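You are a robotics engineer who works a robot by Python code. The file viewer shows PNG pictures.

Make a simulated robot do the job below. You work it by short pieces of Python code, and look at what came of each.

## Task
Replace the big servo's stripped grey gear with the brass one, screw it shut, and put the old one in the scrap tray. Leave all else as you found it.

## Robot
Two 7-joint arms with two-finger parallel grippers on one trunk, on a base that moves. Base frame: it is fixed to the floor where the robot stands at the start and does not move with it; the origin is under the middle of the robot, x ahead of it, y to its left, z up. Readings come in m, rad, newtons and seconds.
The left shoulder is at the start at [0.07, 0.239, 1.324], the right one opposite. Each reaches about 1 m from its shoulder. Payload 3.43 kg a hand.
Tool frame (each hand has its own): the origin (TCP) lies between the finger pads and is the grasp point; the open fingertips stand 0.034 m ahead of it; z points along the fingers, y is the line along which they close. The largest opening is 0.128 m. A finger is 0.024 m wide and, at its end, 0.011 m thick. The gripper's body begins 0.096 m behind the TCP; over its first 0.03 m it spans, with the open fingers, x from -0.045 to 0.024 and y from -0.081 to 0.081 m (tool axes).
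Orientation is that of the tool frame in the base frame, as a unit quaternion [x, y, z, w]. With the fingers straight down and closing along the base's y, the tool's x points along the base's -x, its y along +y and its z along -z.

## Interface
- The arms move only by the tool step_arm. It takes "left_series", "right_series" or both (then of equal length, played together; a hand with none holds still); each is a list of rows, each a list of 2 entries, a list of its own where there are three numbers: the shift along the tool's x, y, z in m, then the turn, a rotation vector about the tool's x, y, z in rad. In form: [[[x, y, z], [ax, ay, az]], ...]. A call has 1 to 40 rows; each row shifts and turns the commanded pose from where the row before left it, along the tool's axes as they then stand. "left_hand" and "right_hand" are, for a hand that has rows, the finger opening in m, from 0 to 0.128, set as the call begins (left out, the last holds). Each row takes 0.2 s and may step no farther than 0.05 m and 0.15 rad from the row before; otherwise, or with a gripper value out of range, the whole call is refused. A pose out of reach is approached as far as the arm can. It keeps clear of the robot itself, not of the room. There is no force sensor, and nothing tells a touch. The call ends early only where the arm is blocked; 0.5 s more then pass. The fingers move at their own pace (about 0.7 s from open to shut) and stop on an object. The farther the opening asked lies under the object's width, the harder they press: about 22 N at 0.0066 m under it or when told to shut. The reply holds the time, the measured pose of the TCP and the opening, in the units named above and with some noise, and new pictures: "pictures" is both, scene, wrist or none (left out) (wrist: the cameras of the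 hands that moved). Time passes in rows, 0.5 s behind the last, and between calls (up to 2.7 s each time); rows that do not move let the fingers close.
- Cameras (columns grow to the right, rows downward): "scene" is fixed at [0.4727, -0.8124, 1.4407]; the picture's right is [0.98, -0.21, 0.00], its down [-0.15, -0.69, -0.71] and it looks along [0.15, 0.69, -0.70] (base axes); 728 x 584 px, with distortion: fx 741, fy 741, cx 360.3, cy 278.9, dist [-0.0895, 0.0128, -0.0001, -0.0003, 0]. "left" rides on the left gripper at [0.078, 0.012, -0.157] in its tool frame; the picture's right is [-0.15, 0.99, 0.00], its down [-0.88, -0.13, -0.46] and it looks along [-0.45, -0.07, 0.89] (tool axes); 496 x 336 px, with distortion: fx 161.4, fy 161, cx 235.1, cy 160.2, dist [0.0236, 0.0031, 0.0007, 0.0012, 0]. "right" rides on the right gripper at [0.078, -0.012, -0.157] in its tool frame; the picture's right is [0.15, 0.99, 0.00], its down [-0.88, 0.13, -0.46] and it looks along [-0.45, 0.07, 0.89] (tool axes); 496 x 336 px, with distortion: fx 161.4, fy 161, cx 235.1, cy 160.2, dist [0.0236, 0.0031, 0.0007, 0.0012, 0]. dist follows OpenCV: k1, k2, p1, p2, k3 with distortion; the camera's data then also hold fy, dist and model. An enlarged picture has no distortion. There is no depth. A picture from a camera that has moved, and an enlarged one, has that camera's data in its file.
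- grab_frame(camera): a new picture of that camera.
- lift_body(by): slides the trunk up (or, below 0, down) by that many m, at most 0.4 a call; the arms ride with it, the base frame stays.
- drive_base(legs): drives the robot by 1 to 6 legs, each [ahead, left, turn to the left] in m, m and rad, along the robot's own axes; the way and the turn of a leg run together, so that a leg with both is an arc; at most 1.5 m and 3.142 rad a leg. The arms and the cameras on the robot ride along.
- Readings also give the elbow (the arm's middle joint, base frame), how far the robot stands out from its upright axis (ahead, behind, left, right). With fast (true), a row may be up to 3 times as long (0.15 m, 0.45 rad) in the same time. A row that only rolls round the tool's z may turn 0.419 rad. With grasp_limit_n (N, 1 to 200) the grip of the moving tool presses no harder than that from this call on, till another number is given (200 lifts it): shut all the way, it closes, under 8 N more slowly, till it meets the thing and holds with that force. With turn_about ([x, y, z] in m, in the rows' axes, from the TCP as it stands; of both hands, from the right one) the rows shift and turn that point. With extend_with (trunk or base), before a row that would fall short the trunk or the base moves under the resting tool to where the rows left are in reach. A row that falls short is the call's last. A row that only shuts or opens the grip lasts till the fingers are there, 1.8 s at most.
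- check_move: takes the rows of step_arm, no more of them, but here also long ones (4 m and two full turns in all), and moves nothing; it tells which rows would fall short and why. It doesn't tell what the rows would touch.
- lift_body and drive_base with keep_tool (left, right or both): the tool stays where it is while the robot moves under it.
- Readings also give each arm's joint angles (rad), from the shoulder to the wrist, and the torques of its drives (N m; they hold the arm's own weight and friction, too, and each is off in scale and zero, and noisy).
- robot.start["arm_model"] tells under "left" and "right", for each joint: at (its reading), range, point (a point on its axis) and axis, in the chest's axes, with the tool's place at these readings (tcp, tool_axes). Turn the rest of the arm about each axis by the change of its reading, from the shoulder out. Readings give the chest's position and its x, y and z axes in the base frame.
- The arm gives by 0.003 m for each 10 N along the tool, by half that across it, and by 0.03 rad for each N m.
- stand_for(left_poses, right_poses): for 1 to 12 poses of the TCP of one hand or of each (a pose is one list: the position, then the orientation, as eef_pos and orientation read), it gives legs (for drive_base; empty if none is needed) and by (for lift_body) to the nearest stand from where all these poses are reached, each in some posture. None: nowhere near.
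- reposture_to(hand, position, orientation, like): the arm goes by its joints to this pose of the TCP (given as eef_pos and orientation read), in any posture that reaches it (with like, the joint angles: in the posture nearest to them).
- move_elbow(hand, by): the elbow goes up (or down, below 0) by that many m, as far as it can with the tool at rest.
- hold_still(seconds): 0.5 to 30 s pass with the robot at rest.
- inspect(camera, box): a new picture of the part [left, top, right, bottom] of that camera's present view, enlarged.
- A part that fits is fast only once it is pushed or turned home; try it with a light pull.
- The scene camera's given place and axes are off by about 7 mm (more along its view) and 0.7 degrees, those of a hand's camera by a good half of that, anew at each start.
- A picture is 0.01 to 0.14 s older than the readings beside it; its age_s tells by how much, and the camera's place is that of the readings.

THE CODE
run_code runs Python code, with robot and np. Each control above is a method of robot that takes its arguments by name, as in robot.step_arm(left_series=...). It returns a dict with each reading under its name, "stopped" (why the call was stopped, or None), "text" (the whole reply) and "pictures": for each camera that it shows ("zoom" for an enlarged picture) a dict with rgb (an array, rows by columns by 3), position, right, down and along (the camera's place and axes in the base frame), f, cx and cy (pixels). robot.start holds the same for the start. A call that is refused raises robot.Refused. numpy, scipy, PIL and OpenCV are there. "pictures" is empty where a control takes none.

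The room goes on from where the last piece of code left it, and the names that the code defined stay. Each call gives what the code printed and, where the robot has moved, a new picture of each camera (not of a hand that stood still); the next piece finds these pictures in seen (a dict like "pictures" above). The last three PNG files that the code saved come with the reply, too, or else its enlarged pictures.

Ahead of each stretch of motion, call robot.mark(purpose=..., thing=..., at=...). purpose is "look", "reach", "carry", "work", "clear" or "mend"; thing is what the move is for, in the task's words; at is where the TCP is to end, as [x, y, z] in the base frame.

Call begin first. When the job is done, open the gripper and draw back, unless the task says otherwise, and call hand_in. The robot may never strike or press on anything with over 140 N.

Request:
begin()

```text
The code runs in /workdir/runs/start0.
time: 0.0
left_eef_pos: [0.6017, 0.0049, 0.8982]
left_orientation: [0.0, 1.0, 0.001, -0.001]
left_width: 0.1279
left_joint angles: [0.731, 0.033, -0.747, 1.499, 0.545, -2.0, 0.84]
left_joint torques: [26.71, -4.24, 5.39, 7.17, 0.08, -0.04, 0.0]
left_elbow: [0.3756, 0.231, 1.0184]
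right_eef_pos: [0.3671, -0.4253, 1.0283]
right_orientation: [-0.001, 1.0, 0.0, -0.001]
right_width: 0.1282
right_joint angles: [0.367, 1.431, -0.482, 2.395, 1.398, -1.592, 0.88]
right_joint torques: [8.93, 20.12, 8.16, 0.3, -0.09, 0.05, -0.03]
right_elbow: [0.1261, -0.6605, 1.2652]
trunk travel left (down, up): [-0.805, 0.135]
robot x, y, heading: [-0.0009, -0.002, 0.001]
stands out: [0.66, 0.299, 0.312, 0.743]
chest position: [0.0037, -0.0021, 1.3239]
chest axes: [[1.0, 0.0, -0.0031], [0.0, 1.0, 0.002], [0.0031, -0.002, 1.0]]
at 0 s; pictures: scene, right, left
```

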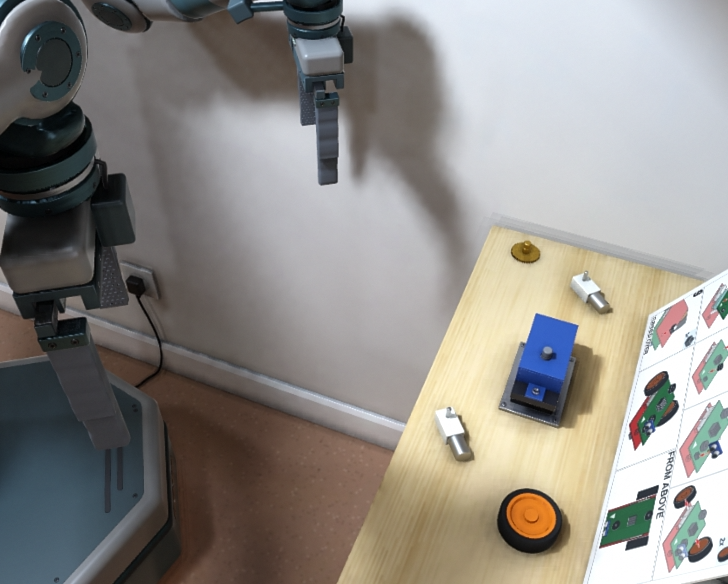

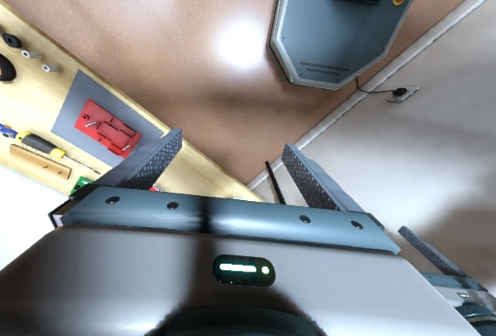

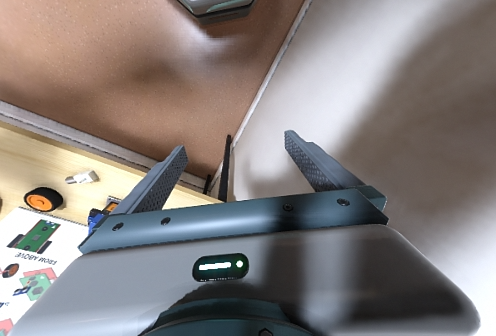

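```python
import json
s=robot.start
print(s.keys())
print(s['text'])
for k,v in s['pictures'].items():
    print(k,{a:(b if a!='rgb' else b.shape) for a,b in v.items()})
print(json.dumps(s['arm_model'],indent=0)[:3500].replace('\n',' '))
z1=robot.inspect(camera='scene',box=[480,300,620,440])
z2=robot.inspect(camera='scene',box=[480,210,630,330])
z3=robot.inspect(camera='scene',box=[400,200,728,584])
```

```text
dict_keys(['stopped', 'text', 'time', 'left_eef_pos', 'left_orientation', 'left_width', 'left_joint angles', 'left_joint torques', 'left_elbow', 'right_eef_pos', 'right_orientation', 'right_width', 'right_joint angles', 'right_joint torques', 'right_elbow', 'trunk travel left (down, up)', 'robot x, y, heading', 'stands out', 'chest position', 'chest axes', 'pictures', 'arm_model'])
time: 0.0
left_eef_pos: [0.6017, 0.0049, 0.8982]
left_orientation: [0.0, 1.0, 0.001, -0.001]
left_width: 0.1279
left_joint angles: [0.731, 0.033, -0.747, 1.499, 0.545, -2.0, 0.84]
left_joint torques: [26.71, -4.24, 5.39, 7.17, 0.08, -0.04, 0.0]
left_elbow: [0.3756, 0.231, 1.0184]
right_eef_pos: [0.3671, -0.4253, 1.0283]
right_orientation: [-0.001, 1.0, 0.0, -0.001]
right_width: 0.1282
right_joint angles: [0.367, 1.431, -0.482, 2.395, 1.398, -1.592, 0.88]
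right_joint torques: [8.93, 20.12, 8.16, 0.3, -0.09, 0.05, -0.03]
right_elbow: [0.1261, -0.6605, 1.2652]
trunk travel left (down, up): [-0.805, 0.135]
robot x, y, heading: [-0.0009, -0.002, 0.001]
stands out: [0.66, 0.299, 0.312, 0.743]
chest position: [0.0037, -0.0021, 1.3239]
chest axes: [[1.0, 0.0, -0.0031], [0.0, 1.0, 0.002], [0.0031, -0.002, 1.0]]
scene {'position': array([ 0.4727, -0.8124,  1.4407]), 'right': array([ 0.9781, -0.2081,  0.    ]), 'down': array([-0.1464, -0.6884, -0.7104]), 'along': array([ 0.1478,  0.6949, -0.7038]), 'f': 741.0, 'cx': 360.3, 'cy': 278.9, 'fy': 741.0, 'dist': array([-0.0895,  0.0128, -0.0001, -0.0003,  0.    ]), 'model': 'radial', 'age_s': 0.106, 'rgb': (584, 728, 3)}
right {'position': array([ 0.2892, -0.4373,  1.1835]), 'right': array([-1.473e-01,  9.891e-01, -3.000e-04]), 'down': array([0.8801, 0.1311, 0.4564]), 'along': array([ 0.4515,  0.0669, -0.8898]), 'f': 161.4, 'cx': 235.1, 'cy': 160.2, 'fy': 161.0, 'dist': array([0.0236, 0.0031, 0.0007, 0.0012, 0.    ]), 'model': 'radial', 'age_s': 0.114, 'rgb': (336, 496, 3)}
left {'position': array([0.5239, 0.0171, 1.0552]), 'right': array([1.462e-01, 9.893e-01, 2.000e-04]), 'down': array([ 0.8804, -0.1302,  0.456 ]), 'along': array([ 0.4511, -0.0665, -0.89  ]), 'f': 161.4, 'cx': 235.1, 'cy': 160.2, 'fy': 161.0, 'dist': array([0.0236, 0.0031, 0.0007, 0.0012, 0.    ]), 'model': 'radial', 'age_s': 0.119, 'rgb': (336, 496, 3)}
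{ "left": { "at": [ 0.73112, 0.03264, -0.7477, 1.49924, 0.54507, -2.00085, 0.83881 ], "range": [ [ -1.15192, 2.96706 ], [ -0.40143, 2.56563 ], [ -2.56563, 2.56563 ], [ 0.03491, 2.51327 ], [ -2.86234, 2.86234 ], [ -2.00713, 2.00713 ], [ -3.00197, 3.00197 ] ], "point": [ [ 0.0659, 0.1659, 0.0002 ], [ 0.0659, 0.242, 0.0001 ], [ 0.1519, 0.246, -0.0953 ], [ 0.371, 0.2332, -0.3022 ], [ 0.4567, 0.1632, -0.282 ], [ 0.5953, 0.0087, -0.1854 ], [ 0.5956, 0.0086, -0.2404 ] ], "axis": [ [ 0.0, -1.0, 0.002 ], [ 0.7423, 0.0013, 0.67 ], [ -0.6697, -0.0311, 0.742 ], [ -0.4887, -0.7338, -0.4719 ], [ -0.6056, 0.6746, -0.422 ], [ -0.7435, -0.6687, -0.0021 ], [ -0.0053, 0.0028, 1.0 ] ], "slides": [ false, false, false, false, false, false, false ], "tcp": [ 0.5966, 0.0081, -0.4214 ], "tool_axes": [ [ -1.0, -0.0004, -0.0053 ], [ -0.0004, 1.0, -0.0028 ], [ 0.0053, -0.0028, -1.0 ] ] }, "right": { "at": [ 0.36669, 1.43082, -0.48101, 2.39494, 1.39871, -1.59139, 0.87912 ], "range": [ [ -1.15192, 2.96706 ], [ -0.40143, 2.56563 ], [ -2.56563, 2.56563 ], [ 0.03491, 2.51327 ], [ -2.86234, 2.86234 ], [ -2.00713, 2.00713 ], [ -3.00197, 3.00197 ] ], "point": [ [ 0.0658, -0.1607, 0.0009 ], [ 0.0658, -0.2368, 0.001 ], [ 0.0723, -0.3641, -0.0154 ], [ 0.1198, -0.6591, -0.0573 ], [ 0.2133, -0.5965, -0.0604 ], [ 0.3591, -0.4201, -0.0555 ], [ 0.3594, -0.4202, -0.1105 ] ], "axis": [ [ 0.0, -1.0, 0.002 ], [ -0.9324, -0.0007, -0.3615 ], [ 0.0504, -0.9905, -0.1281 ], [ 0.114, -0.1217, 0.986 ], [ 0.6369, 0.7706, 0.0214 ], [ 0.7707, -0.6372, 0.0059 ], [ 0.0051, -0.0031, -1.0 ] ], "slides": [ false, false, false, false, false, false, false ], "tcp": [ 0.3603, -0.4208, -0.2915 ], "tool_axes": [ [ -1.0, -0.0008, -0.0051 ], [ -0.0008, 1.0, -0.0031 ], [ 0.0051, -0.0031, -1.0 ] ] } }
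at 0 s; pictures: 002_zoom.png, 003_zoom.png, 004_zoom.png
```

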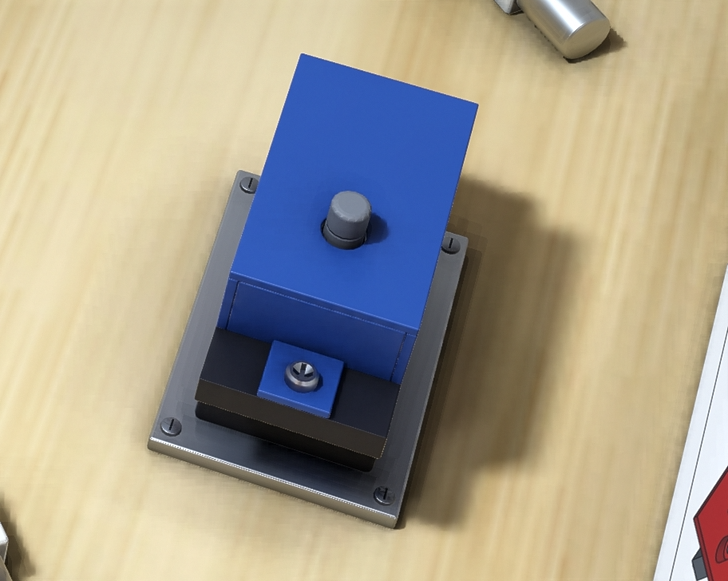

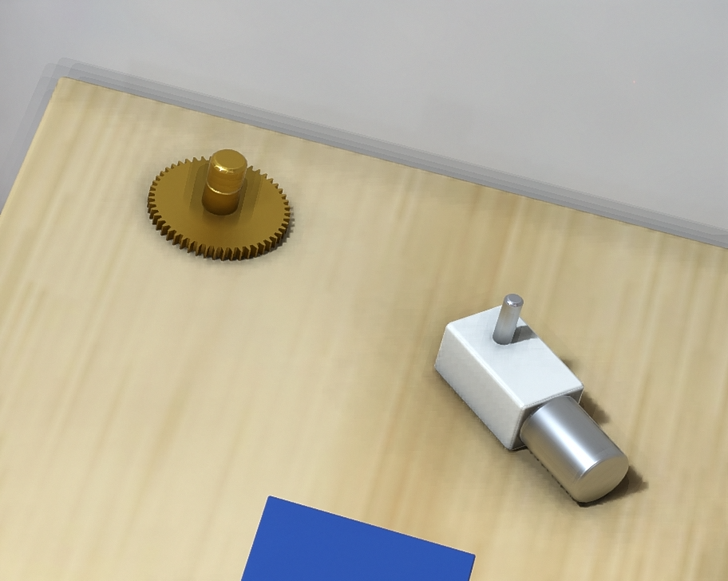

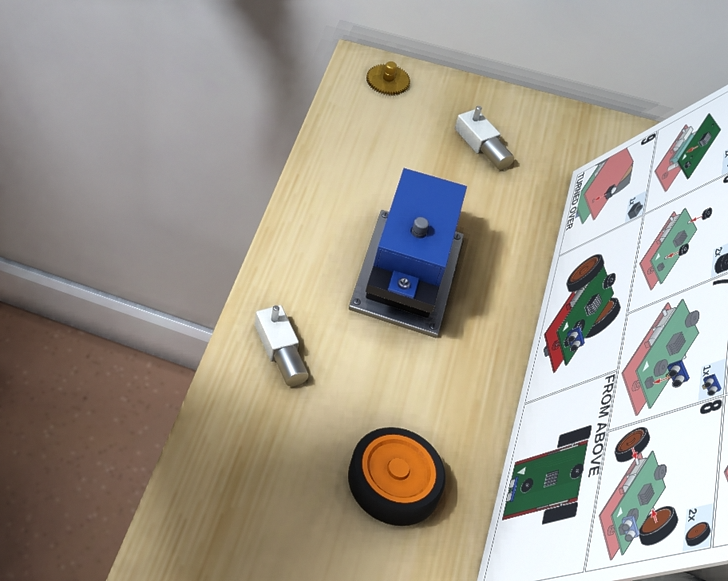

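```python
z1=robot.inspect(camera='right',box=[0,20,180,220])
z2=robot.inspect(camera='left',box=[0,120,160,280])
z3=robot.inspect(camera='right',box=[0,100,100,200])
```

```text
at 0 s; pictures: 005_zoom.png, 006_zoom.png, 007_zoom.png
```

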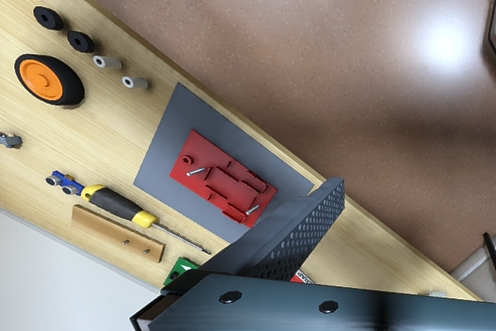

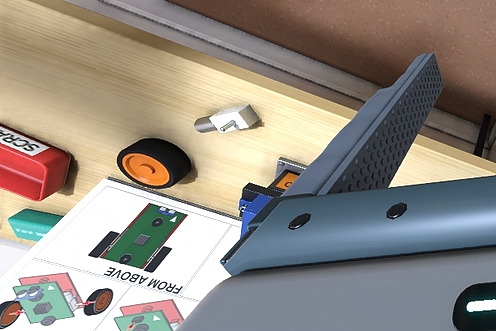

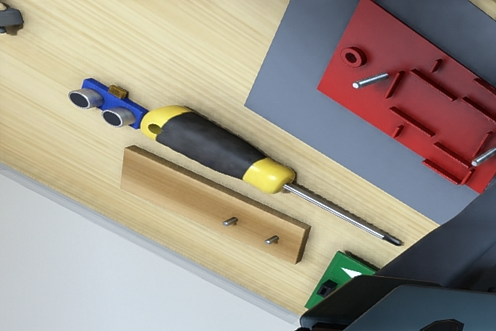

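```python
import cv2, os
from PIL import Image
from scipy.spatial.transform import Rotation as Rot
np.set_printoptions(precision=4,suppress=True)
def Kof(p): return np.array([[p['f'],0,p['cx']],[0,p.get('fy',p['f']),p['cy']],[0,0,1.]])
def Dof(p):
    d=p.get('dist',None)
    return np.zeros(5) if d is None else np.array(d,float)
def Rof(p): return np.stack([p['right'],p['down'],p['along']],1)
def ray(p,uv):
    n=cv2.undistortPointsIter(np.array([[uv]],float),Kof(p),Dof(p),None,None,(3,50,1e-10))[0,0]
    d=Rof(p)@np.array([n[0],n[1],1.]); return np.array(p['position']),d/np.linalg.norm(d)
def onz(p,uv,z):
    o,d=ray(p,uv); return o+d*(z-o[2])/d[2]
def proj(p,X):
    X=np.atleast_2d(np.array(X,float)); c=(X-p['position'])@Rof(p)
    uv,_=cv2.projectPoints(c,np.zeros(3),np.zeros(3),Kof(p),Dof(p)); return uv.reshape(-1,2).squeeze()
def tri(*obs):
    A=np.zeros((3,3));b=np.zeros(3);rs=[]
    for p,uv in obs:
        o,d=ray(p,uv);M=np.eye(3)-np.outer(d,d);A+=M;b+=M@o;rs.append((o,M))
    X=np.linalg.solve(A,b); return X,[round(float(np.linalg.norm(M@(X-o))),4) for o,M in rs]
S0=robot.start['pictures']
zs=robot.inspect(camera='scene',box=[400,380,620,584])['pictures']['zoom']
zl=robot.inspect(camera='left',box=[10,150,130,230])['pictures']['zoom']
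zr=robot.inspect(camera='right',box=[60,130,220,240])['pictures']['zoom']
print({a:(b if a!='rgb' else b.shape) for a,b in zs.items()})
print({a:(b if a!='rgb' else b.shape) for a,b in zl.items()})
print(tri((S0['scene'],(531,515)),(S0['left'],(40,201))))
```

```text
{'position': array([ 0.4727, -0.8124,  1.4407]), 'right': array([ 0.9781, -0.2081,  0.    ]), 'down': array([-0.1464, -0.6884, -0.7104]), 'along': array([ 0.1478,  0.6949, -0.7038]), 'f': 2029.3, 'cx': -56.1, 'cy': -277.7, 'age_s': 0.106, 'rgb': (581, 728, 3)}
{'position': array([0.5239, 0.0171, 1.0552]), 'right': array([0.1462, 0.9893, 0.0002]), 'down': array([ 0.8804, -0.1302,  0.456 ]), 'along': array([ 0.4511, -0.0665, -0.89  ]), 'f': 674.3, 'cx': 913.9, 'cy': 42.5, 'age_s': 0.119, 'rgb': (331, 496, 3)}
(array([ 0.723 , -0.4925,  0.7375]), [0.0023, 0.0023])
at 0 s; pictures: 008_zoom.png, 009_zoom.png, 010_zoom.png
```

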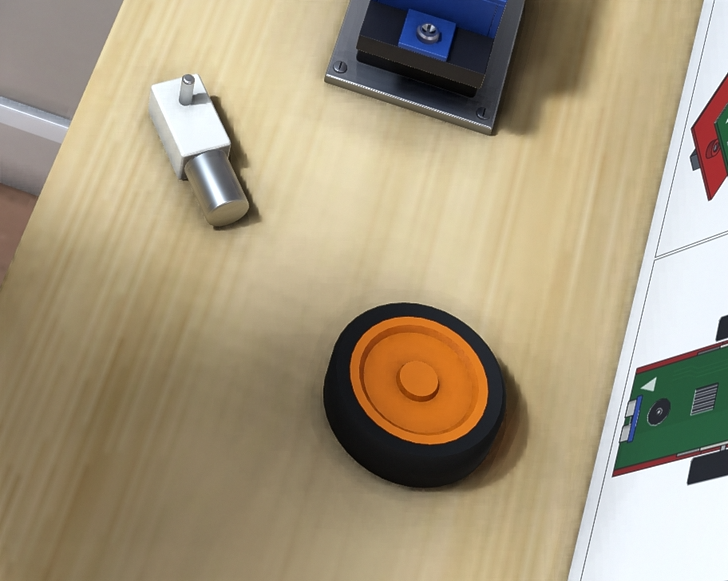

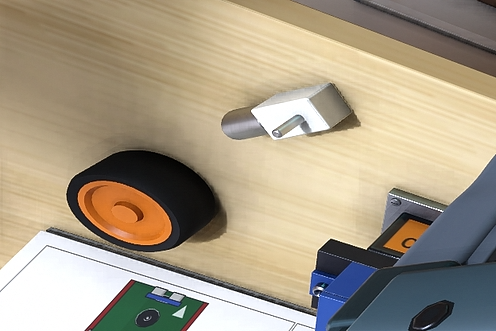

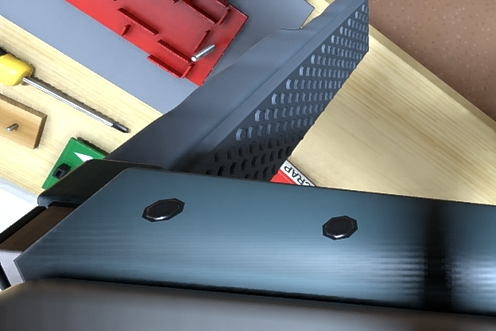

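```python
print('wheel hub',tri((zs,(419,378)),(zl,(124,214))))
print('motor pin',tri((zs,(188,78)),(zl,(276,134))))
print('plate screw',tri((zs,(341,66)),(zl,(396,202))))
def ortho(p,z,x0,x1,y0,y1,res=0.001):
    # plan picture: up = +x, left = +y
    xs=np.arange(x1,x0,-res); ys=np.arange(y1,y0,-res)
    X,Y=np.meshgrid(xs,ys,indexing='ij')
    P=np.stack([X,Y,np.full_like(X,z)],-1).reshape(-1,3)
    c=(P-p['position'])@Rof(p)
    ok=c[:,2]>0.02
    c[~ok]=[100,100,1]
    n=c[:,:2]/c[:,2:]
    r2=(n**2).sum(1); k=Dof(p)
    rad=1+k[0]*r2+k[1]*r2**2
    xd=n[:,0]*rad+2*k[2]*n[:,0]*n[:,1]+k[3]*(r2+2*n[:,0]**2)
    yd=n[:,1]*rad+k[2]*(r2+2*n[:,1]**2)+2*k[3]*n[:,0]*n[:,1]
    K=Kof(p)
    u=(K[0,0]*xd+K[0,2]); v=(K[1,1]*yd+K[1,2]); u[r2>6]=-10
    return cv2.remap(np.ascontiguousarray(p['rgb']),u.reshape(X.shape).astype('f4'),v.reshape(X.shape).astype('f4'),cv2.INTER_CUBIC)
def grid(im,x1,y1,res,step=0.1):
    im=im.copy();H,W=im.shape[:2]
    x=np.floor(x1/step)*step
    while (x1-x)/res<H:
        r=int(round((x1-x)/res)); cv2.line(im,(0,r),(W,r),(0,255,0),1); cv2.putText(im,'%.2f'%x,(0,r-2),0,0.4,(255,0,0),1); x-=step
    y=np.floor(y1/step)*step
    while (y1-y)/res<W:
        c=int(round((y1-y)/res)); cv2.line(im,(c,0),(c,H),(0,255,0),1); cv2.putText(im,'%.2f'%y,(c+2,12),0,0.4,(255,0,0),1); y-=step
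    return im
for k in S0:
    Image.fromarray(grid(ortho(S0[k],0.715,0.0,1.2,-1.6,0.2,0.0015),1.2,0.2,0.0015)).save(f'o_{k}.png')
```

```text
wheel hub (array([ 0.7242, -0.4931,  0.7401]), [0.004, 0.004])
motor pin (array([ 0.6768, -0.3544,  0.7524]), [0.0047, 0.0047])
plate screw (array([ 0.7501, -0.3436,  0.7248]), [0.0041, 0.0041])
at 0 s; pictures: o_scene.png, o_right.png, o_left.png
```

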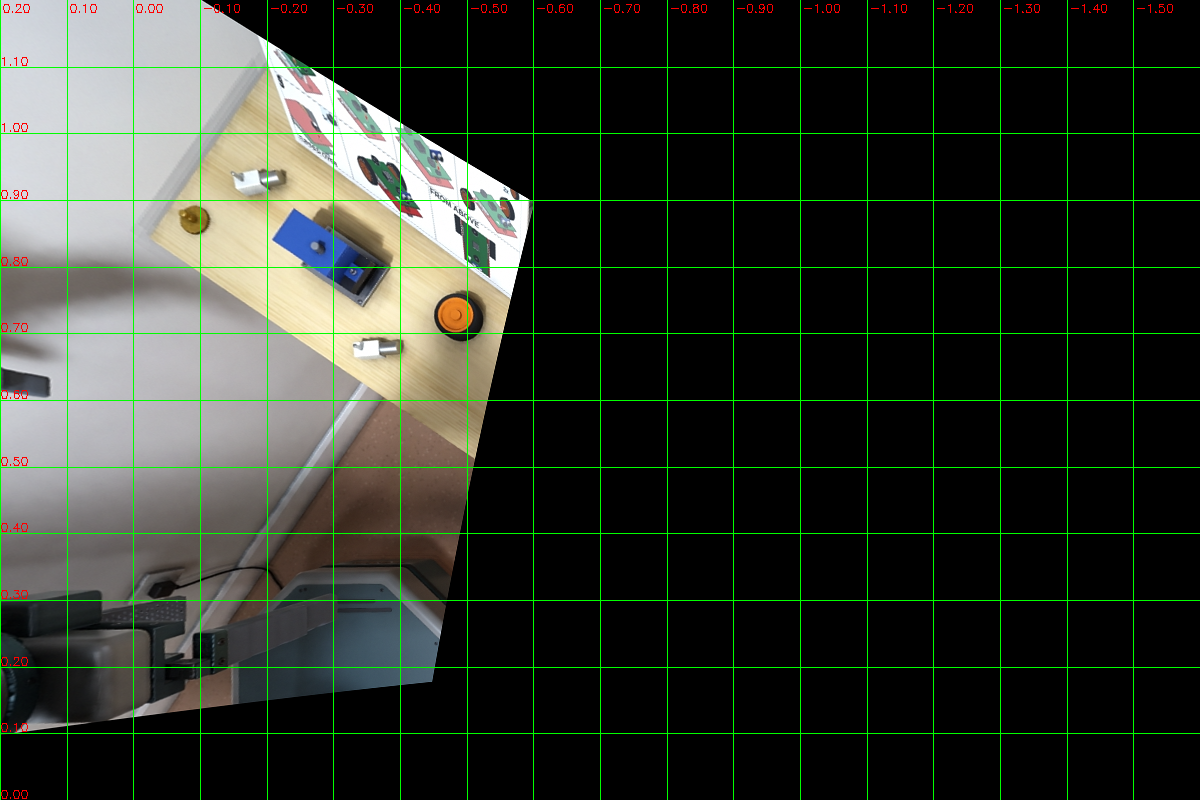

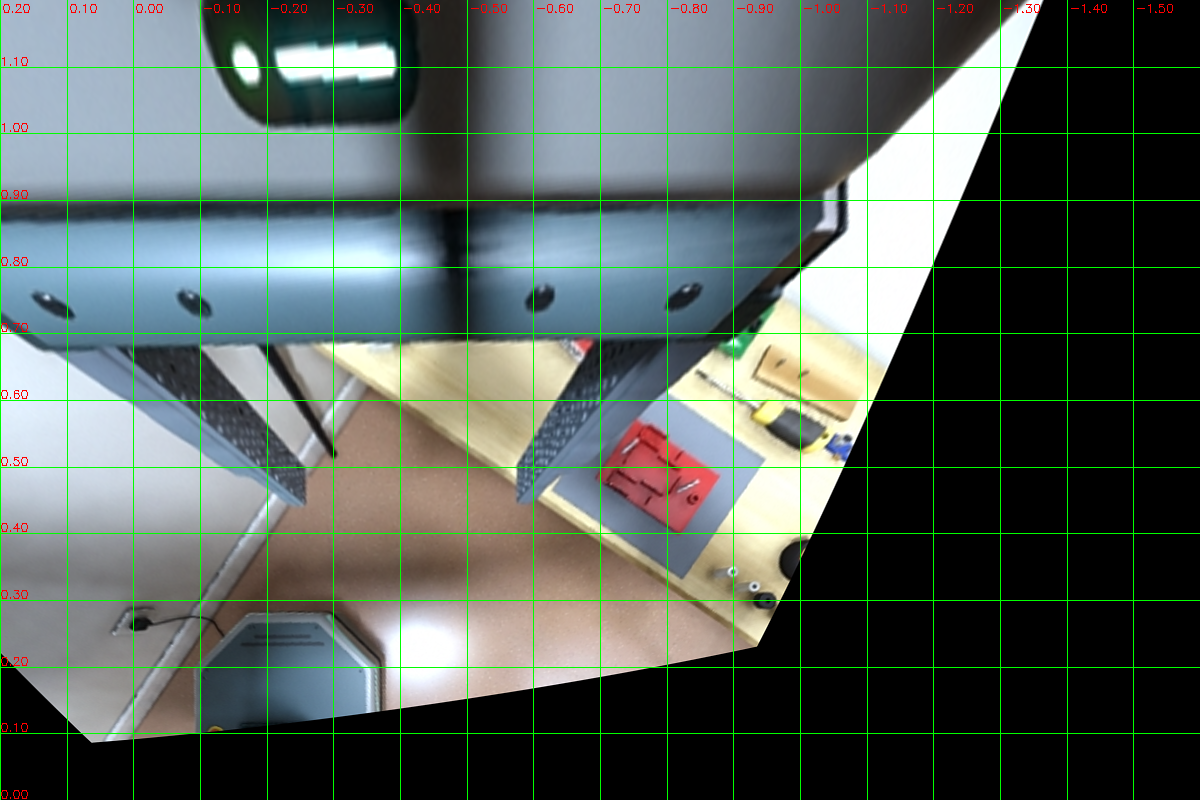

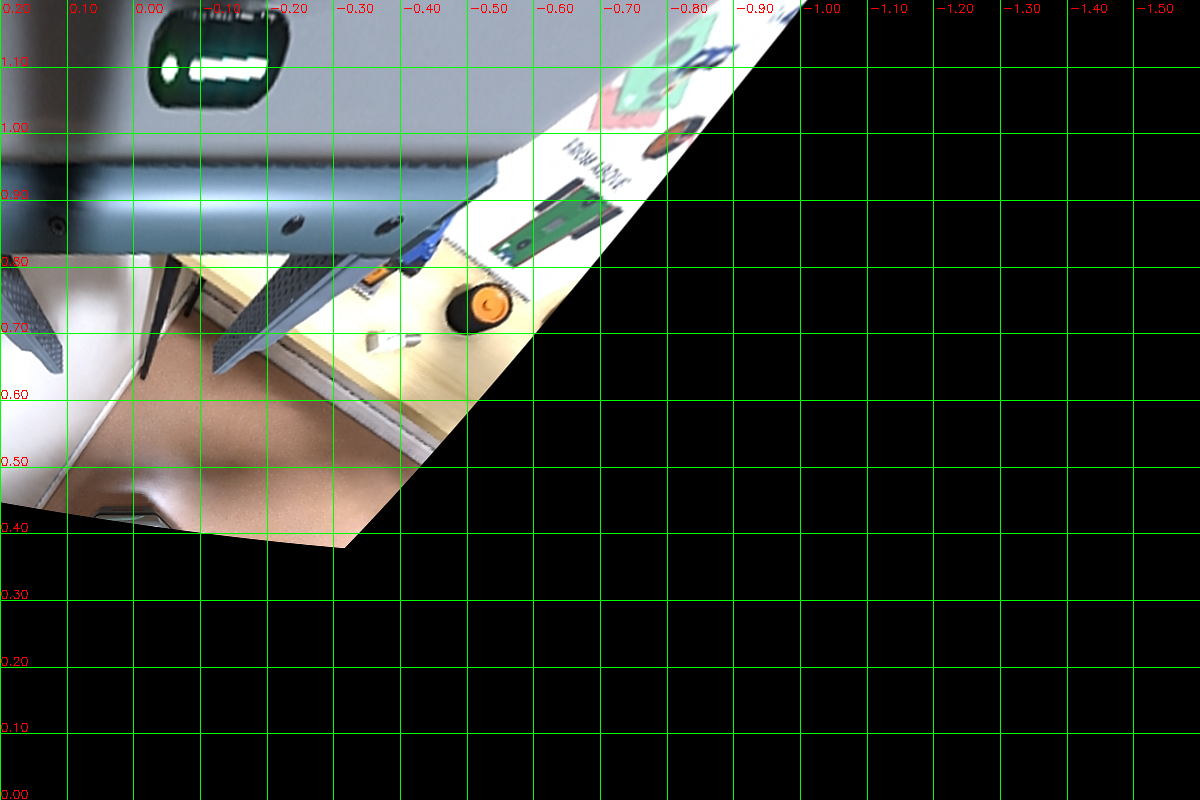

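```python
za=robot.inspect(camera='left',box=[0,160,70,230])['pictures']['zoom']
zb=robot.inspect(camera='scene',box=[510,365,566,415])['pictures']['zoom']
zc=robot.inspect(camera='left',box=[0,150,200,336])['pictures']['zoom']
```

```text
at 0 s; pictures: 011_zoom.png, 012_zoom.png, 013_zoom.png
```

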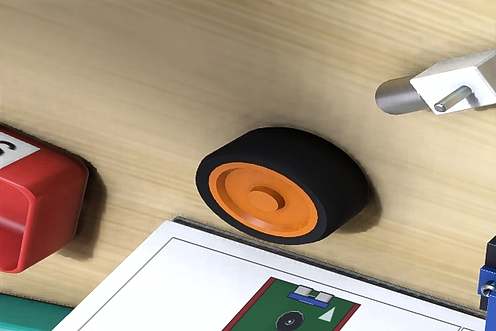

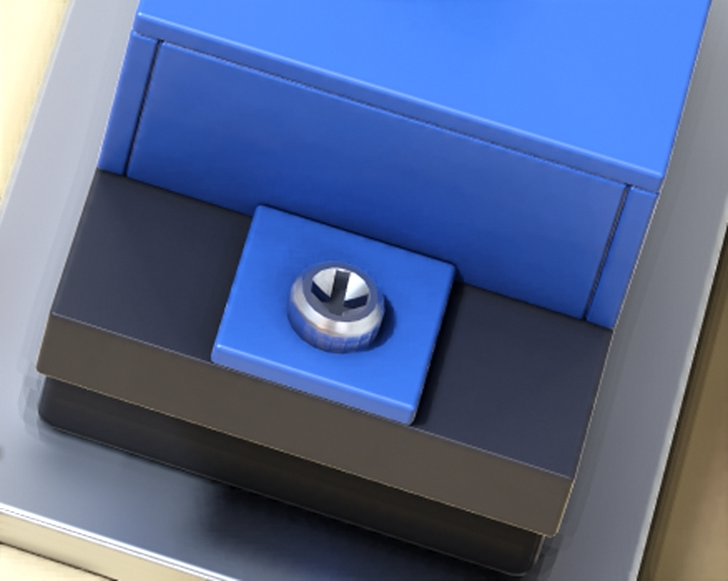

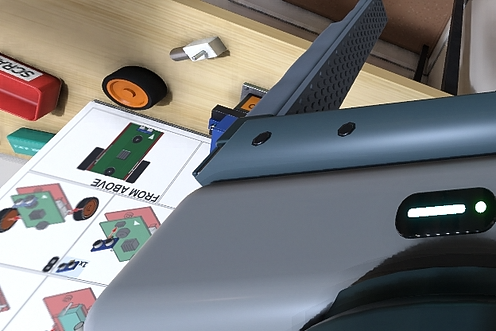

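```python
sc=S0['scene']
for z in (0.715,0.72):
    a=onz(sc,(494,226),z); b=onz(sc,(338,583),z); c=onz(sc,(705,279),z)
    print(a,b,c,np.degrees(np.arctan2(*(a-b)[[1,0]])),np.degrees(np.arctan2(*(c-a)[[1,0]])))
a=onz(sc,(140,375),0);b=onz(sc,(392,449),0);print('wall foot',a,b,np.degrees(np.arctan2(*(b-a)[[1,0]])))
TH=np.radians(-34.3)
U=np.array([np.cos(TH),np.sin(TH),0]);V=np.array([-np.sin(TH),np.cos(TH),0]);Z=np.array([0,0,1.])
RB=np.stack([U,V,Z],1)
toB=lambda X:np.array(X)@RB
toW=lambda X:np.array(X)@RB.T
print(toB(a),toB(b))
for n,uv in dict(corner=(494,226),edge=(338,583),end=(705,279),gear=(525,253),card=(648,316),card2=(584,583)).items(): print(n,toB(onz(sc,uv,0.718)))
for n,uv in dict(a=(0,102),b=(215,199)).items(): print(n,toB(onz(S0['left'],uv,0)))
zd=robot.inspect(camera='right',box=[0,110,90,190])['pictures']['zoom']
ze=robot.inspect(camera='right',box=[0,0,120,110])['pictures']['zoom']
zf=robot.inspect(camera='scene',box=[500,225,556,275])['pictures']['zoom']
```

```text
[ 0.8455 -0.0271  0.715 ] [ 0.514  -0.5117  0.715 ] [ 1.1037 -0.1979  0.715 ] 55.62775052984283 -33.49198781652327
[ 0.8429 -0.0325  0.72  ] [ 0.5137 -0.5138  0.72  ] [ 1.0993 -0.2022  0.72  ] 55.62775052984283 -33.491987816523235
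wall foot [0.1746 0.394  0.    ] [0.7319 0.0628 0.    ] -30.72221726879761
[-0.0778  0.4239  0.    ] [0.5692 0.4643 0.    ]
corner [0.7143 0.4505 0.718 ]
edge [ 0.7135 -0.1342  0.718 ]
end [1.0226 0.4549 0.718 ]
gear [0.7714 0.4096 0.718 ]
card [0.9543 0.3509 0.718 ]
card2 [ 0.9413 -0.0436  0.718 ]
a [ 1.1672 -0.8764  0.    ]
b [1.3116 0.5539 0.    ]
at 0 s; pictures: 014_zoom.png, 015_zoom.png, 016_zoom.png
```

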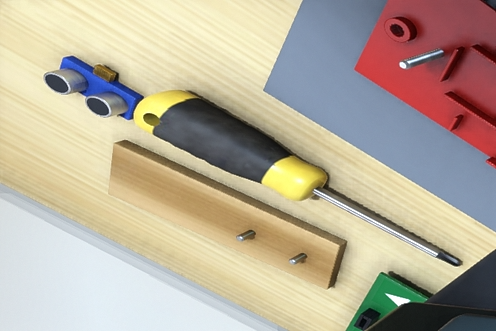

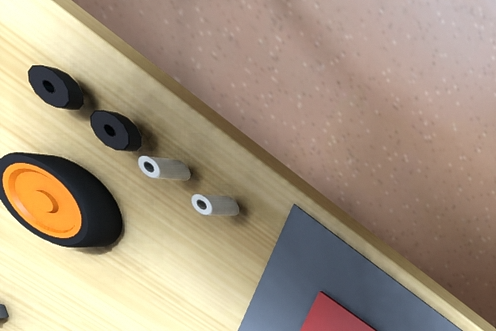

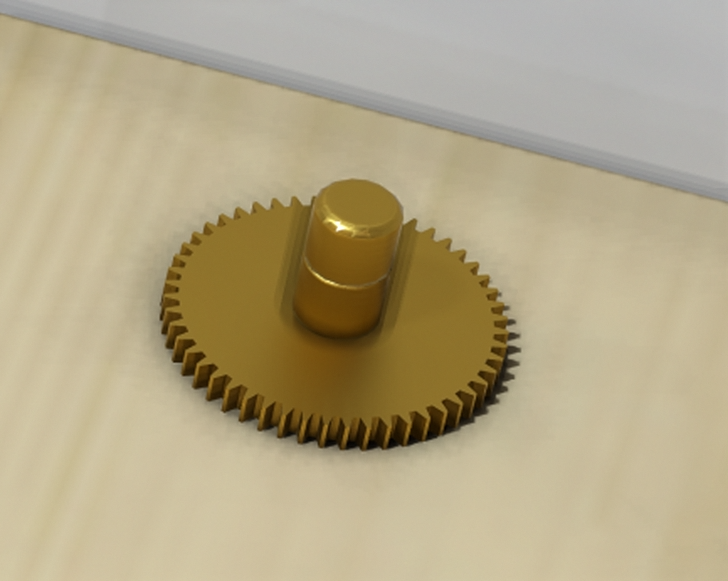

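```python
w1=robot.inspect(camera='scene',box=[100,245,190,320])['pictures']['zoom']
w2=robot.inspect(camera='right',box=[360,65,445,122])['pictures']['zoom']
sv=robot.inspect(camera='scene',box=[480,305,610,435])['pictures']['zoom']
r=robot.check_move(left_series=[[[0,-0.1,0],[0,0,0]]])
print(r)
print(robot.stand_for(left_poses=[list(toW([0.83,0.15,0.95]))+[0,1,0,0]],right_poses=[list(toW([1.0,-0.45,0.75]))+[0,1,0,0]]))
```

```text
{'stopped': None, 'text': 'every row is in reach', 'every row is in reach': '', 'pictures': {}}
{'stopped': None, 'text': 'legs: [[0.225, -0.225, 0.0]]\nby: -0.1', 'legs': [[0.225, -0.225, 0.0]], 'by': -0.1, 'pictures': {}}
at 0 s; pictures: scene, 017_zoom.png, 018_zoom.png, 019_zoom.png
```

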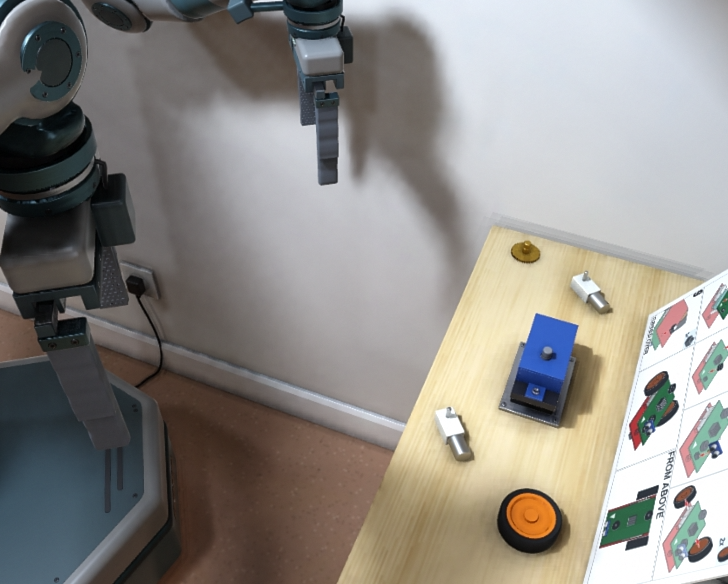

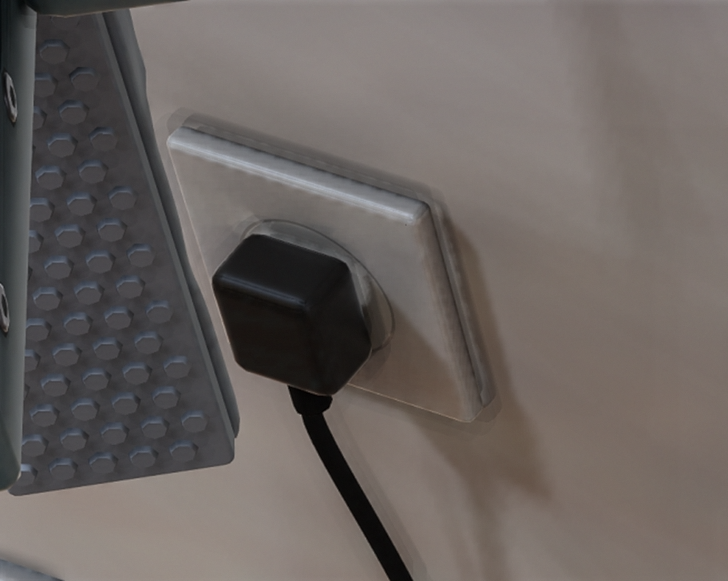

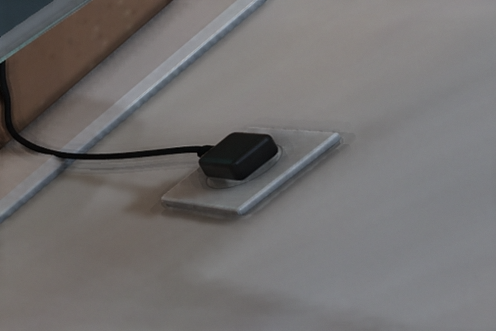

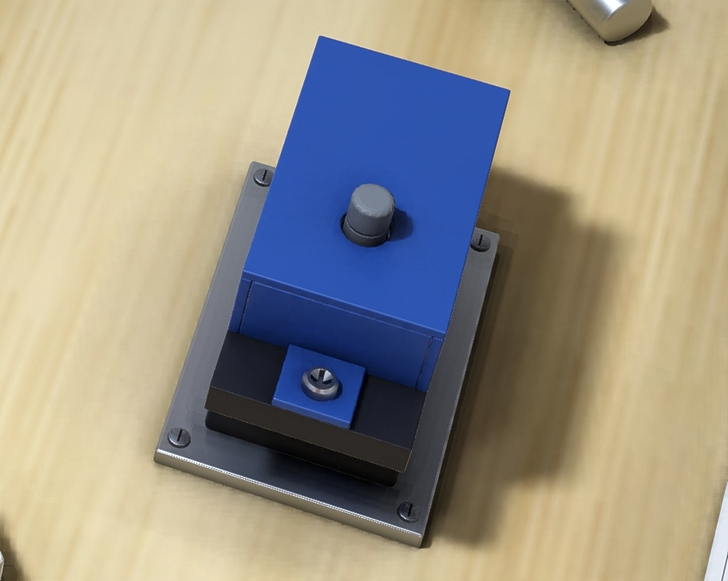

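```python
for a,b in [((425,212),(241,214)),((172,137),(339,135)),((474,421),(162,202))]:
    X,e=tri((w1,a),(w2,b));print('socket',toB(X),e)
zp=0.724
P=[onz(sv,uv,zp) for uv in [(154,452),(423,536),(499,233),(251,161)]]
for p in P: print(toB(p))
print('plate centre',toB(np.mean(P,0)))
for z in (0.79,0.80,0.81,0.82,0.83):
    C=[onz(sv,uv,z) for uv in [(244,271),(446,333),(510,90),(320,36)]]
    print(z,toB(np.mean(C,0)),np.linalg.norm(C[0]-C[1]),np.linalg.norm(C[1]-C[2]),np.degrees(np.arctan2(*toB(C[2]-C[1]+C[3]-C[0])[[0,1]])),'shaft',toB(onz(sv,(366,228),z)))
for z in (0.76,0.77,0.78,0.79):
    print(z,'screw',toB(onz(sv,(320,377),z)),'tab',[toB(onz(sv,uv,z))[:2] for uv in [(273,400),(351,423),(364,368),(289,345)]])
for n,uv in dict(tip=(461,263),neck=(318,191),end=(135,111),mid=(220,141)).items(): print(n,toB(onz(zd,uv,0.73)))
print('gear',toB(onz(zf,(338,311),0.724)),[toB(onz(zf,uv,0.724)) for uv in [(163,300),(510,325)]])
```

```text
socket [0.0814 0.3927 0.4355] [0.0031, 0.0031]
socket [0.0196 0.3777 0.4519] [0.0038, 0.0038]
socket [0.0865 0.3854 0.3701] [0.0017, 0.0017]
[0.8054 0.1279 0.724 ]
[0.877  0.1287 0.724 ]
[0.8764 0.2378 0.724 ]
[0.8053 0.2374 0.724 ]
plate centre [0.841  0.1829 0.724 ]
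0.79 [0.8418 0.1853 0.79  ] 0.05127957582232289 0.08743660674616142 -0.10498369928456207 shaft [0.8419 0.1673 0.79  ]
0.8 [0.8419 0.1762 0.8   ] 0.05049150795967751 0.086092875276265 -0.104983699284619 shaft [0.842  0.1585 0.8   ]
0.81 [0.842  0.1671 0.81  ] 0.04970344009703253 0.08474914380636847 -0.1049836992846085 shaft [0.8421 0.1497 0.81  ]
0.82 [0.8421 0.1581 0.82  ] 0.04891537223438724 0.08340541233647213 -0.10498369928464533 shaft [0.8422 0.1409 0.82  ]
0.83 [0.8422 0.149  0.83  ] 0.04812730437174204 0.0820616808665756 -0.10498369928464583 shaft [0.8423 0.1321 0.83  ]
0.76 screw [0.8412 0.1402 0.76  ] tab [array([0.8317, 0.1284]), array([0.8517, 0.1289]), array([0.8511, 0.1473]), array([0.8314, 0.1473])]
0.77 screw [0.8413 0.1322 0.77  ] tab [array([0.8319, 0.1206]), array([0.8517, 0.121 ]), array([0.851 , 0.1392]), array([0.8317, 0.1392])]
0.78 screw [0.8414 0.1242 0.78  ] tab [array([0.8322, 0.1128]), array([0.8516, 0.1132]), array([0.851 , 0.1311]), array([0.8319, 0.1311])]
0.79 screw [0.8415 0.1162 0.79  ] tab [array([0.8324, 0.1049]), array([0.8516, 0.1054]), array([0.8509, 0.123 ]), array([0.8322, 0.1229])]
tip [ 0.9883 -0.3275  0.73  ]
neck [ 0.9985 -0.4307  0.73  ]
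end [ 1.02   -0.5455  0.73  ]
mid [ 1.0043 -0.4954  0.73  ]
gear [0.7726 0.406  0.724 ] [array([0.752 , 0.3998, 0.724 ]), array([0.7928, 0.4115, 0.724 ])]
at 0 s; pictures: none, as the robot has not moved
```

```python
def orthoB(p,z,u0,u1,v0,v1,res=0.001):
    q=dict(p); q['position']=toB(p['position'])
    for k in ('right','down','along'): q[k]=toB(p[k])
    return ortho(q,z,u0,u1,v0,v1,res)
for k in S0:
    Image.fromarray(grid(orthoB(S0[k],0.0,-0.4,1.5,-1.0,0.9,0.002),1.5,0.9,0.002)).save(f'o_{k}.png')
```

```text
at 0 s; pictures: o_scene.png, o_right.png, o_left.png
```

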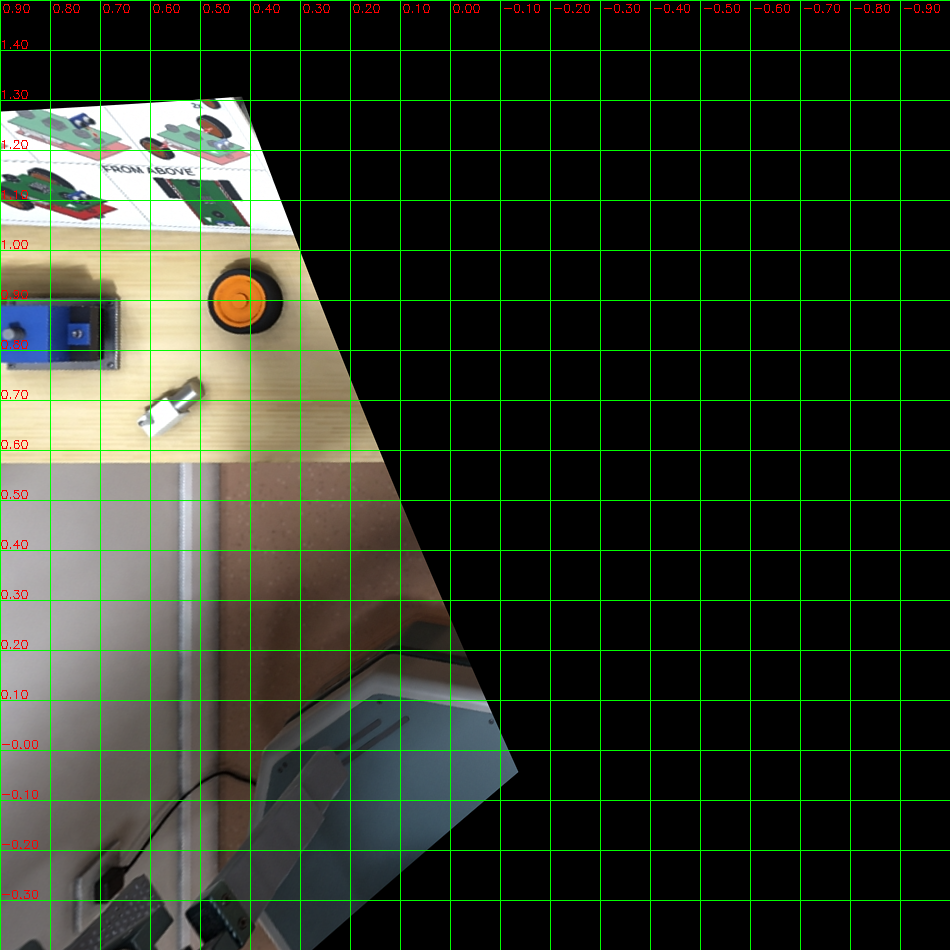

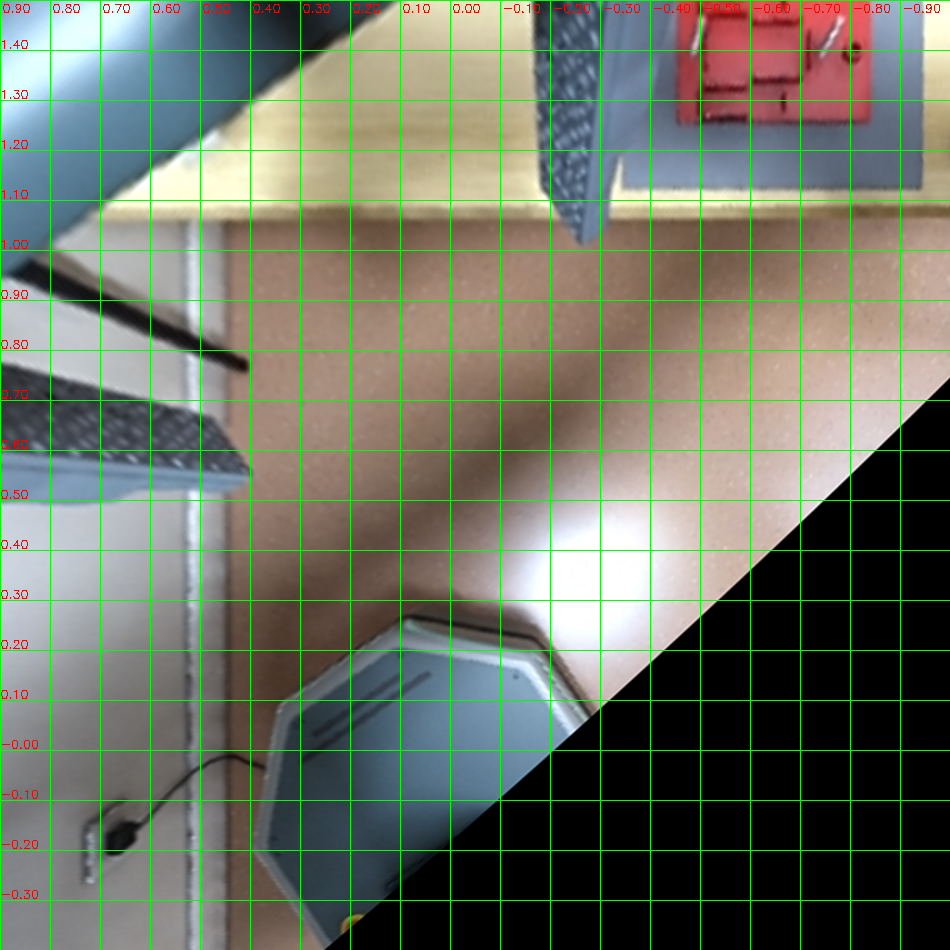

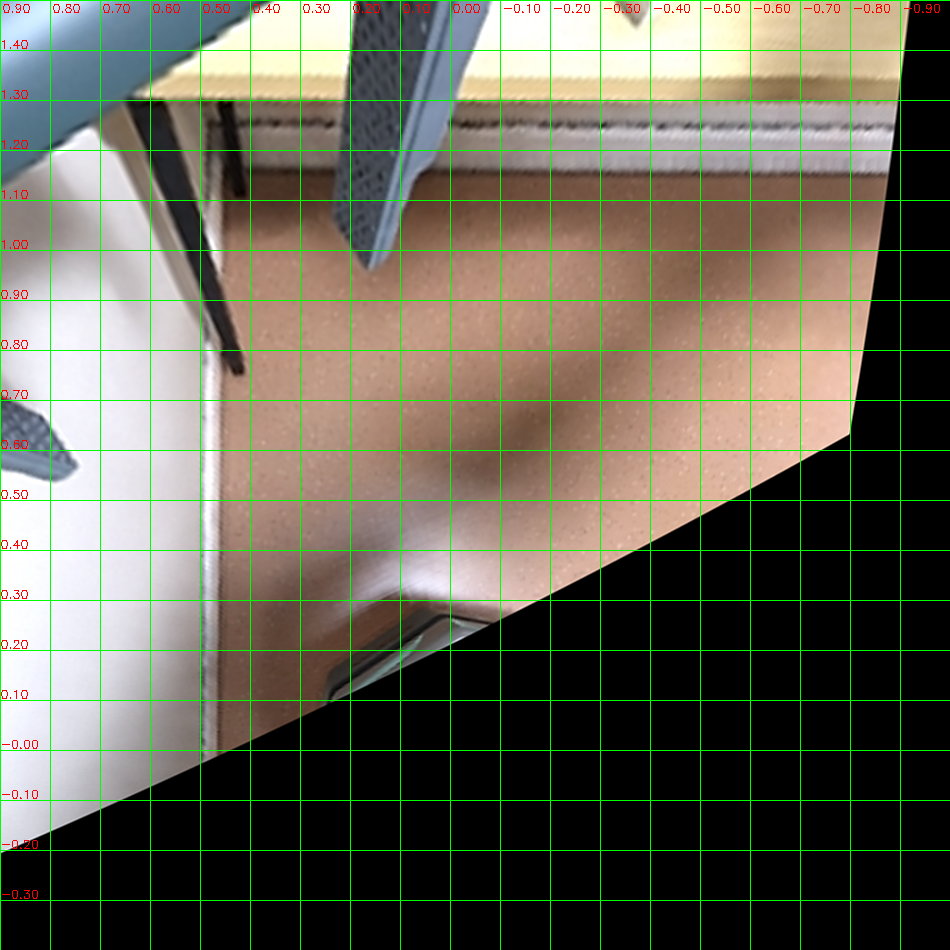

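```python
from scipy.optimize import least_squares
AM=robot.start['arm_model']
def rv(a): return Rot.from_rotvec(a).as_matrix()
def fk(h,q):
    m=AM[h];R=np.eye(3);t=np.zeros(3);pts=[]
    for i in range(7):
        p=np.array(m['point'][i]);a=np.array(m['axis'][i]);a=a/np.linalg.norm(a)
        pts.append(R@p+t)
        Ri=rv(a*(q[i]-m['at'][i])); t=R@(p-Ri@p)+t; R=R@Ri
    return R@np.array(m['tcp'])+t, R@np.array(m['tool_axes']).T, np.array(pts)
def chestB(u0,v0,hd,zc):
    return np.array([u0,v0,zc]),rv([0,0,np.radians(hd)])
def ik(h,ch,p,R,q0,elb=None,w=0.002,we=0.02):
    cp,cR=ch; lo,hi=np.array(AM[h]['range']).T
    def f(q):
        P,Rr,pts=fk(h,q)
        r=[cR@P+cp-p,0.3*Rot.from_matrix((cR@Rr).T@R).as_rotvec(),w*(q-q0)]
        if elb is not None: r.append(we*(cR@pts[3]+cp-elb))
        return np.concatenate(r)
    s=least_squares(f,np.clip(q0,lo+1e-3,hi-1e-3),bounds=(lo,hi))
    P,Rr,pts=fk(h,s.x)
    return s.x,np.linalg.norm(s.fun[:6]),pts@cR.T+cp
def Rtool(z,x):
    z=np.array(z,float);z/=np.linalg.norm(z);x=np.array(x,float);x=x-z*(x@z);x/=np.linalg.norm(x)
    return np.stack([x,np.cross(z,x),z],1)
def down(yaw): # yaw deg from default (camera toward the robot), bench axes
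    return rv([0,0,np.radians(yaw)])@Rtool([0,0,-1],[-1,0,0])
for h in ('left','right'):
    P,R,pts=fk(h,np.zeros(7));print(h,P,R,pts,sep='\n')
qL0=np.array(robot.start['left_joint angles']);qR0=np.array(robot.start['right_joint angles'])
t=np.radians(20)
for st in [(0.36,-0.05,0,1.324),(0.36,-0.03,10,1.324),(0.34,-0.03,20,1.324),(0.36,0.0,10,1.28)]:
    ch=chestB(*st);print(st)
    for n,h,p,R in [('sd','right',[1.0,-0.45,0.755],down(-90)),('cover','right',[0.841,0.183,0.81],down(90)),('gear','right',[0.773,0.406,0.765],Rtool([0,np.sin(t),-np.cos(t)],[0,-1,0])),('tray','right',[0.94,-0.17,0.79],down(45)),('s1','left',[0.841,0.13,0.95],down(0)),('s2','left',[0.841,0.236,0.95],down(0))]:
        q,e,pts=ik(h,ch,np.array(p),R,np.array([0.7,0.6,-0.5,1.5,0.7,-1.5,0.0]) if h=='left' else np.array([0.7,0.6,-0.5,1.5,0.7,-1.5,0.0]))
        print('  ',n,round(e,4),q.round(2),'elbow',pts[3].round(2))
```

```text
left
[ 0.0691  0.2401 -1.0009]
[[-1.      0.      0.0032]
 [ 0.      1.     -0.002 ]
 [-0.0032 -0.002  -1.    ]]
[[ 0.0659  0.1659  0.0002]
 [ 0.0659  0.242   0.0001]
 [ 0.0663  0.2417 -0.1284]
 [ 0.0999  0.2412 -0.4282]
 [ 0.0676  0.241  -0.5359]
 [ 0.0683  0.2405 -0.7648]
 [ 0.0684  0.2404 -0.8198]]
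right
[ 0.069  -0.2389 -1.0001]
[[-1.      0.0001  0.0032]
 [ 0.0001  1.     -0.002 ]
 [-0.0032 -0.002  -1.    ]]
[[ 0.0658 -0.1607  0.0009]
 [ 0.0658 -0.2368  0.001 ]
 [ 0.0662 -0.2371 -0.1275]
 [ 0.0998 -0.2377 -0.4274]
 [ 0.0675 -0.2379 -0.5352]
 [ 0.0682 -0.2384 -0.7641]
 [ 0.0685 -0.2385 -0.8191]]
(0.36, -0.05, 0, 1.324)
   sd 0.0 [ 0.54  0.32 -0.09  1.12  0.33 -1.66  1.51] elbow [ 0.66 -0.42  0.99]
   cover 0.0 [ 0.73 -0.32 -1.18  1.11  0.57 -1.68 -0.37] elbow [ 0.7  -0.13  1.04]
   gear 0.0749 [ 0.77 -0.4  -1.57  1.    0.81 -0.97 -0.13] elbow [ 0.69 -0.09  1.05]
   tray 0.0 [ 0.62  0.3  -0.84  1.51  0.64 -1.73 -0.01] elbow [ 0.69 -0.39  1.  ]
   s1 0.0 [ 0.72  0.58 -0.87  2.11  1.01 -2.01  1.15] elbow [0.69 0.4  1.06]
   s2 0.0 [ 0.57  0.73 -0.62  2.12  1.02 -2.01  0.91] elbow [0.63 0.46 1.06]
(0.36, -0.03, 10, 1.324)
   sd 0.0 [ 0.36  0.45  0.14  1.25  0.36 -1.7   1.48] elbow [ 0.66 -0.41  0.98]
   cover 0.0 [ 0.71 -0.09 -1.12  1.36  0.61 -1.75 -0.26] elbow [ 0.74 -0.14  1.01]
   gear 0.0091 [ 0.86 -0.4  -1.56  0.84  0.92 -1.   -0.1 ] elbow [ 0.72 -0.01  1.08]
   tray 0.0 [ 0.49  0.52 -0.71  1.67  0.71 -1.72  0.06] elbow [ 0.7  -0.41  1.  ]
   s1 0.0 [ 0.83  0.35 -1.01  1.96  0.97 -2.01  1.09] elbow [0.67 0.4  1.06]
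   s2 0.0 [ 0.75  0.53 -0.84  1.99  0.98 -2.01  0.88] elbow [0.62 0.46 1.06]
(0.34, -0.03, 20, 1.324)
   sd 0.0 [ 0.23  0.51  0.38  1.29  0.37 -1.71  1.45] elbow [ 0.67 -0.4   0.97]
   cover 0.0 [ 0.69  0.09 -1.03  1.47  0.64 -1.77 -0.19] elbow [ 0.76 -0.14  1.01]
   gear 0.0 [ 0.66 -0.3  -1.    0.95  0.5  -1.22 -0.27] elbow [0.68 0.   1.02]
   tray 0.0 [ 0.37  0.69 -0.59  1.73  0.77 -1.67  0.12] elbow [ 0.71 -0.42  1.02]
   s1 0.0 [ 0.87  0.13 -1.04  1.74  0.89 -2.01  0.91] elbow [0.63 0.36 1.06]
   s2 0.0 [ 0.84  0.3  -0.91  1.77  0.9  -2.01  0.73] elbow [0.59 0.43 1.06]
(0.36, 0.0, 10, 1.28)
   sd 0.0 [ 0.38  0.49  0.2   1.31  0.37 -1.8   1.44] elbow [ 0.67 -0.4   0.95]
   cover 0.0 [ 0.74 -0.01 -1.1   1.53  0.67 -1.86 -0.2 ] elbow [ 0.76 -0.14  0.97]
   gear 0.0 [ 0.64 -0.37 -1.1   1.07  0.51 -1.34 -0.26] elbow [0.68 0.   0.98]
   tray 0.0 [ 0.51  0.59 -0.67  1.77  0.78 -1.79  0.07] elbow [ 0.7  -0.41  0.98]
   s1 0.0 [ 0.97  0.32 -1.09  1.97  1.11 -2.01  1.24] elbow [0.71 0.41 1.06]
   s2 0.0 [ 0.9   0.52 -0.95  2.02  1.12 -2.01  1.05] elbow [0.66 0.49 1.06]
at 0 s; pictures: none, as the robot has not moved
```

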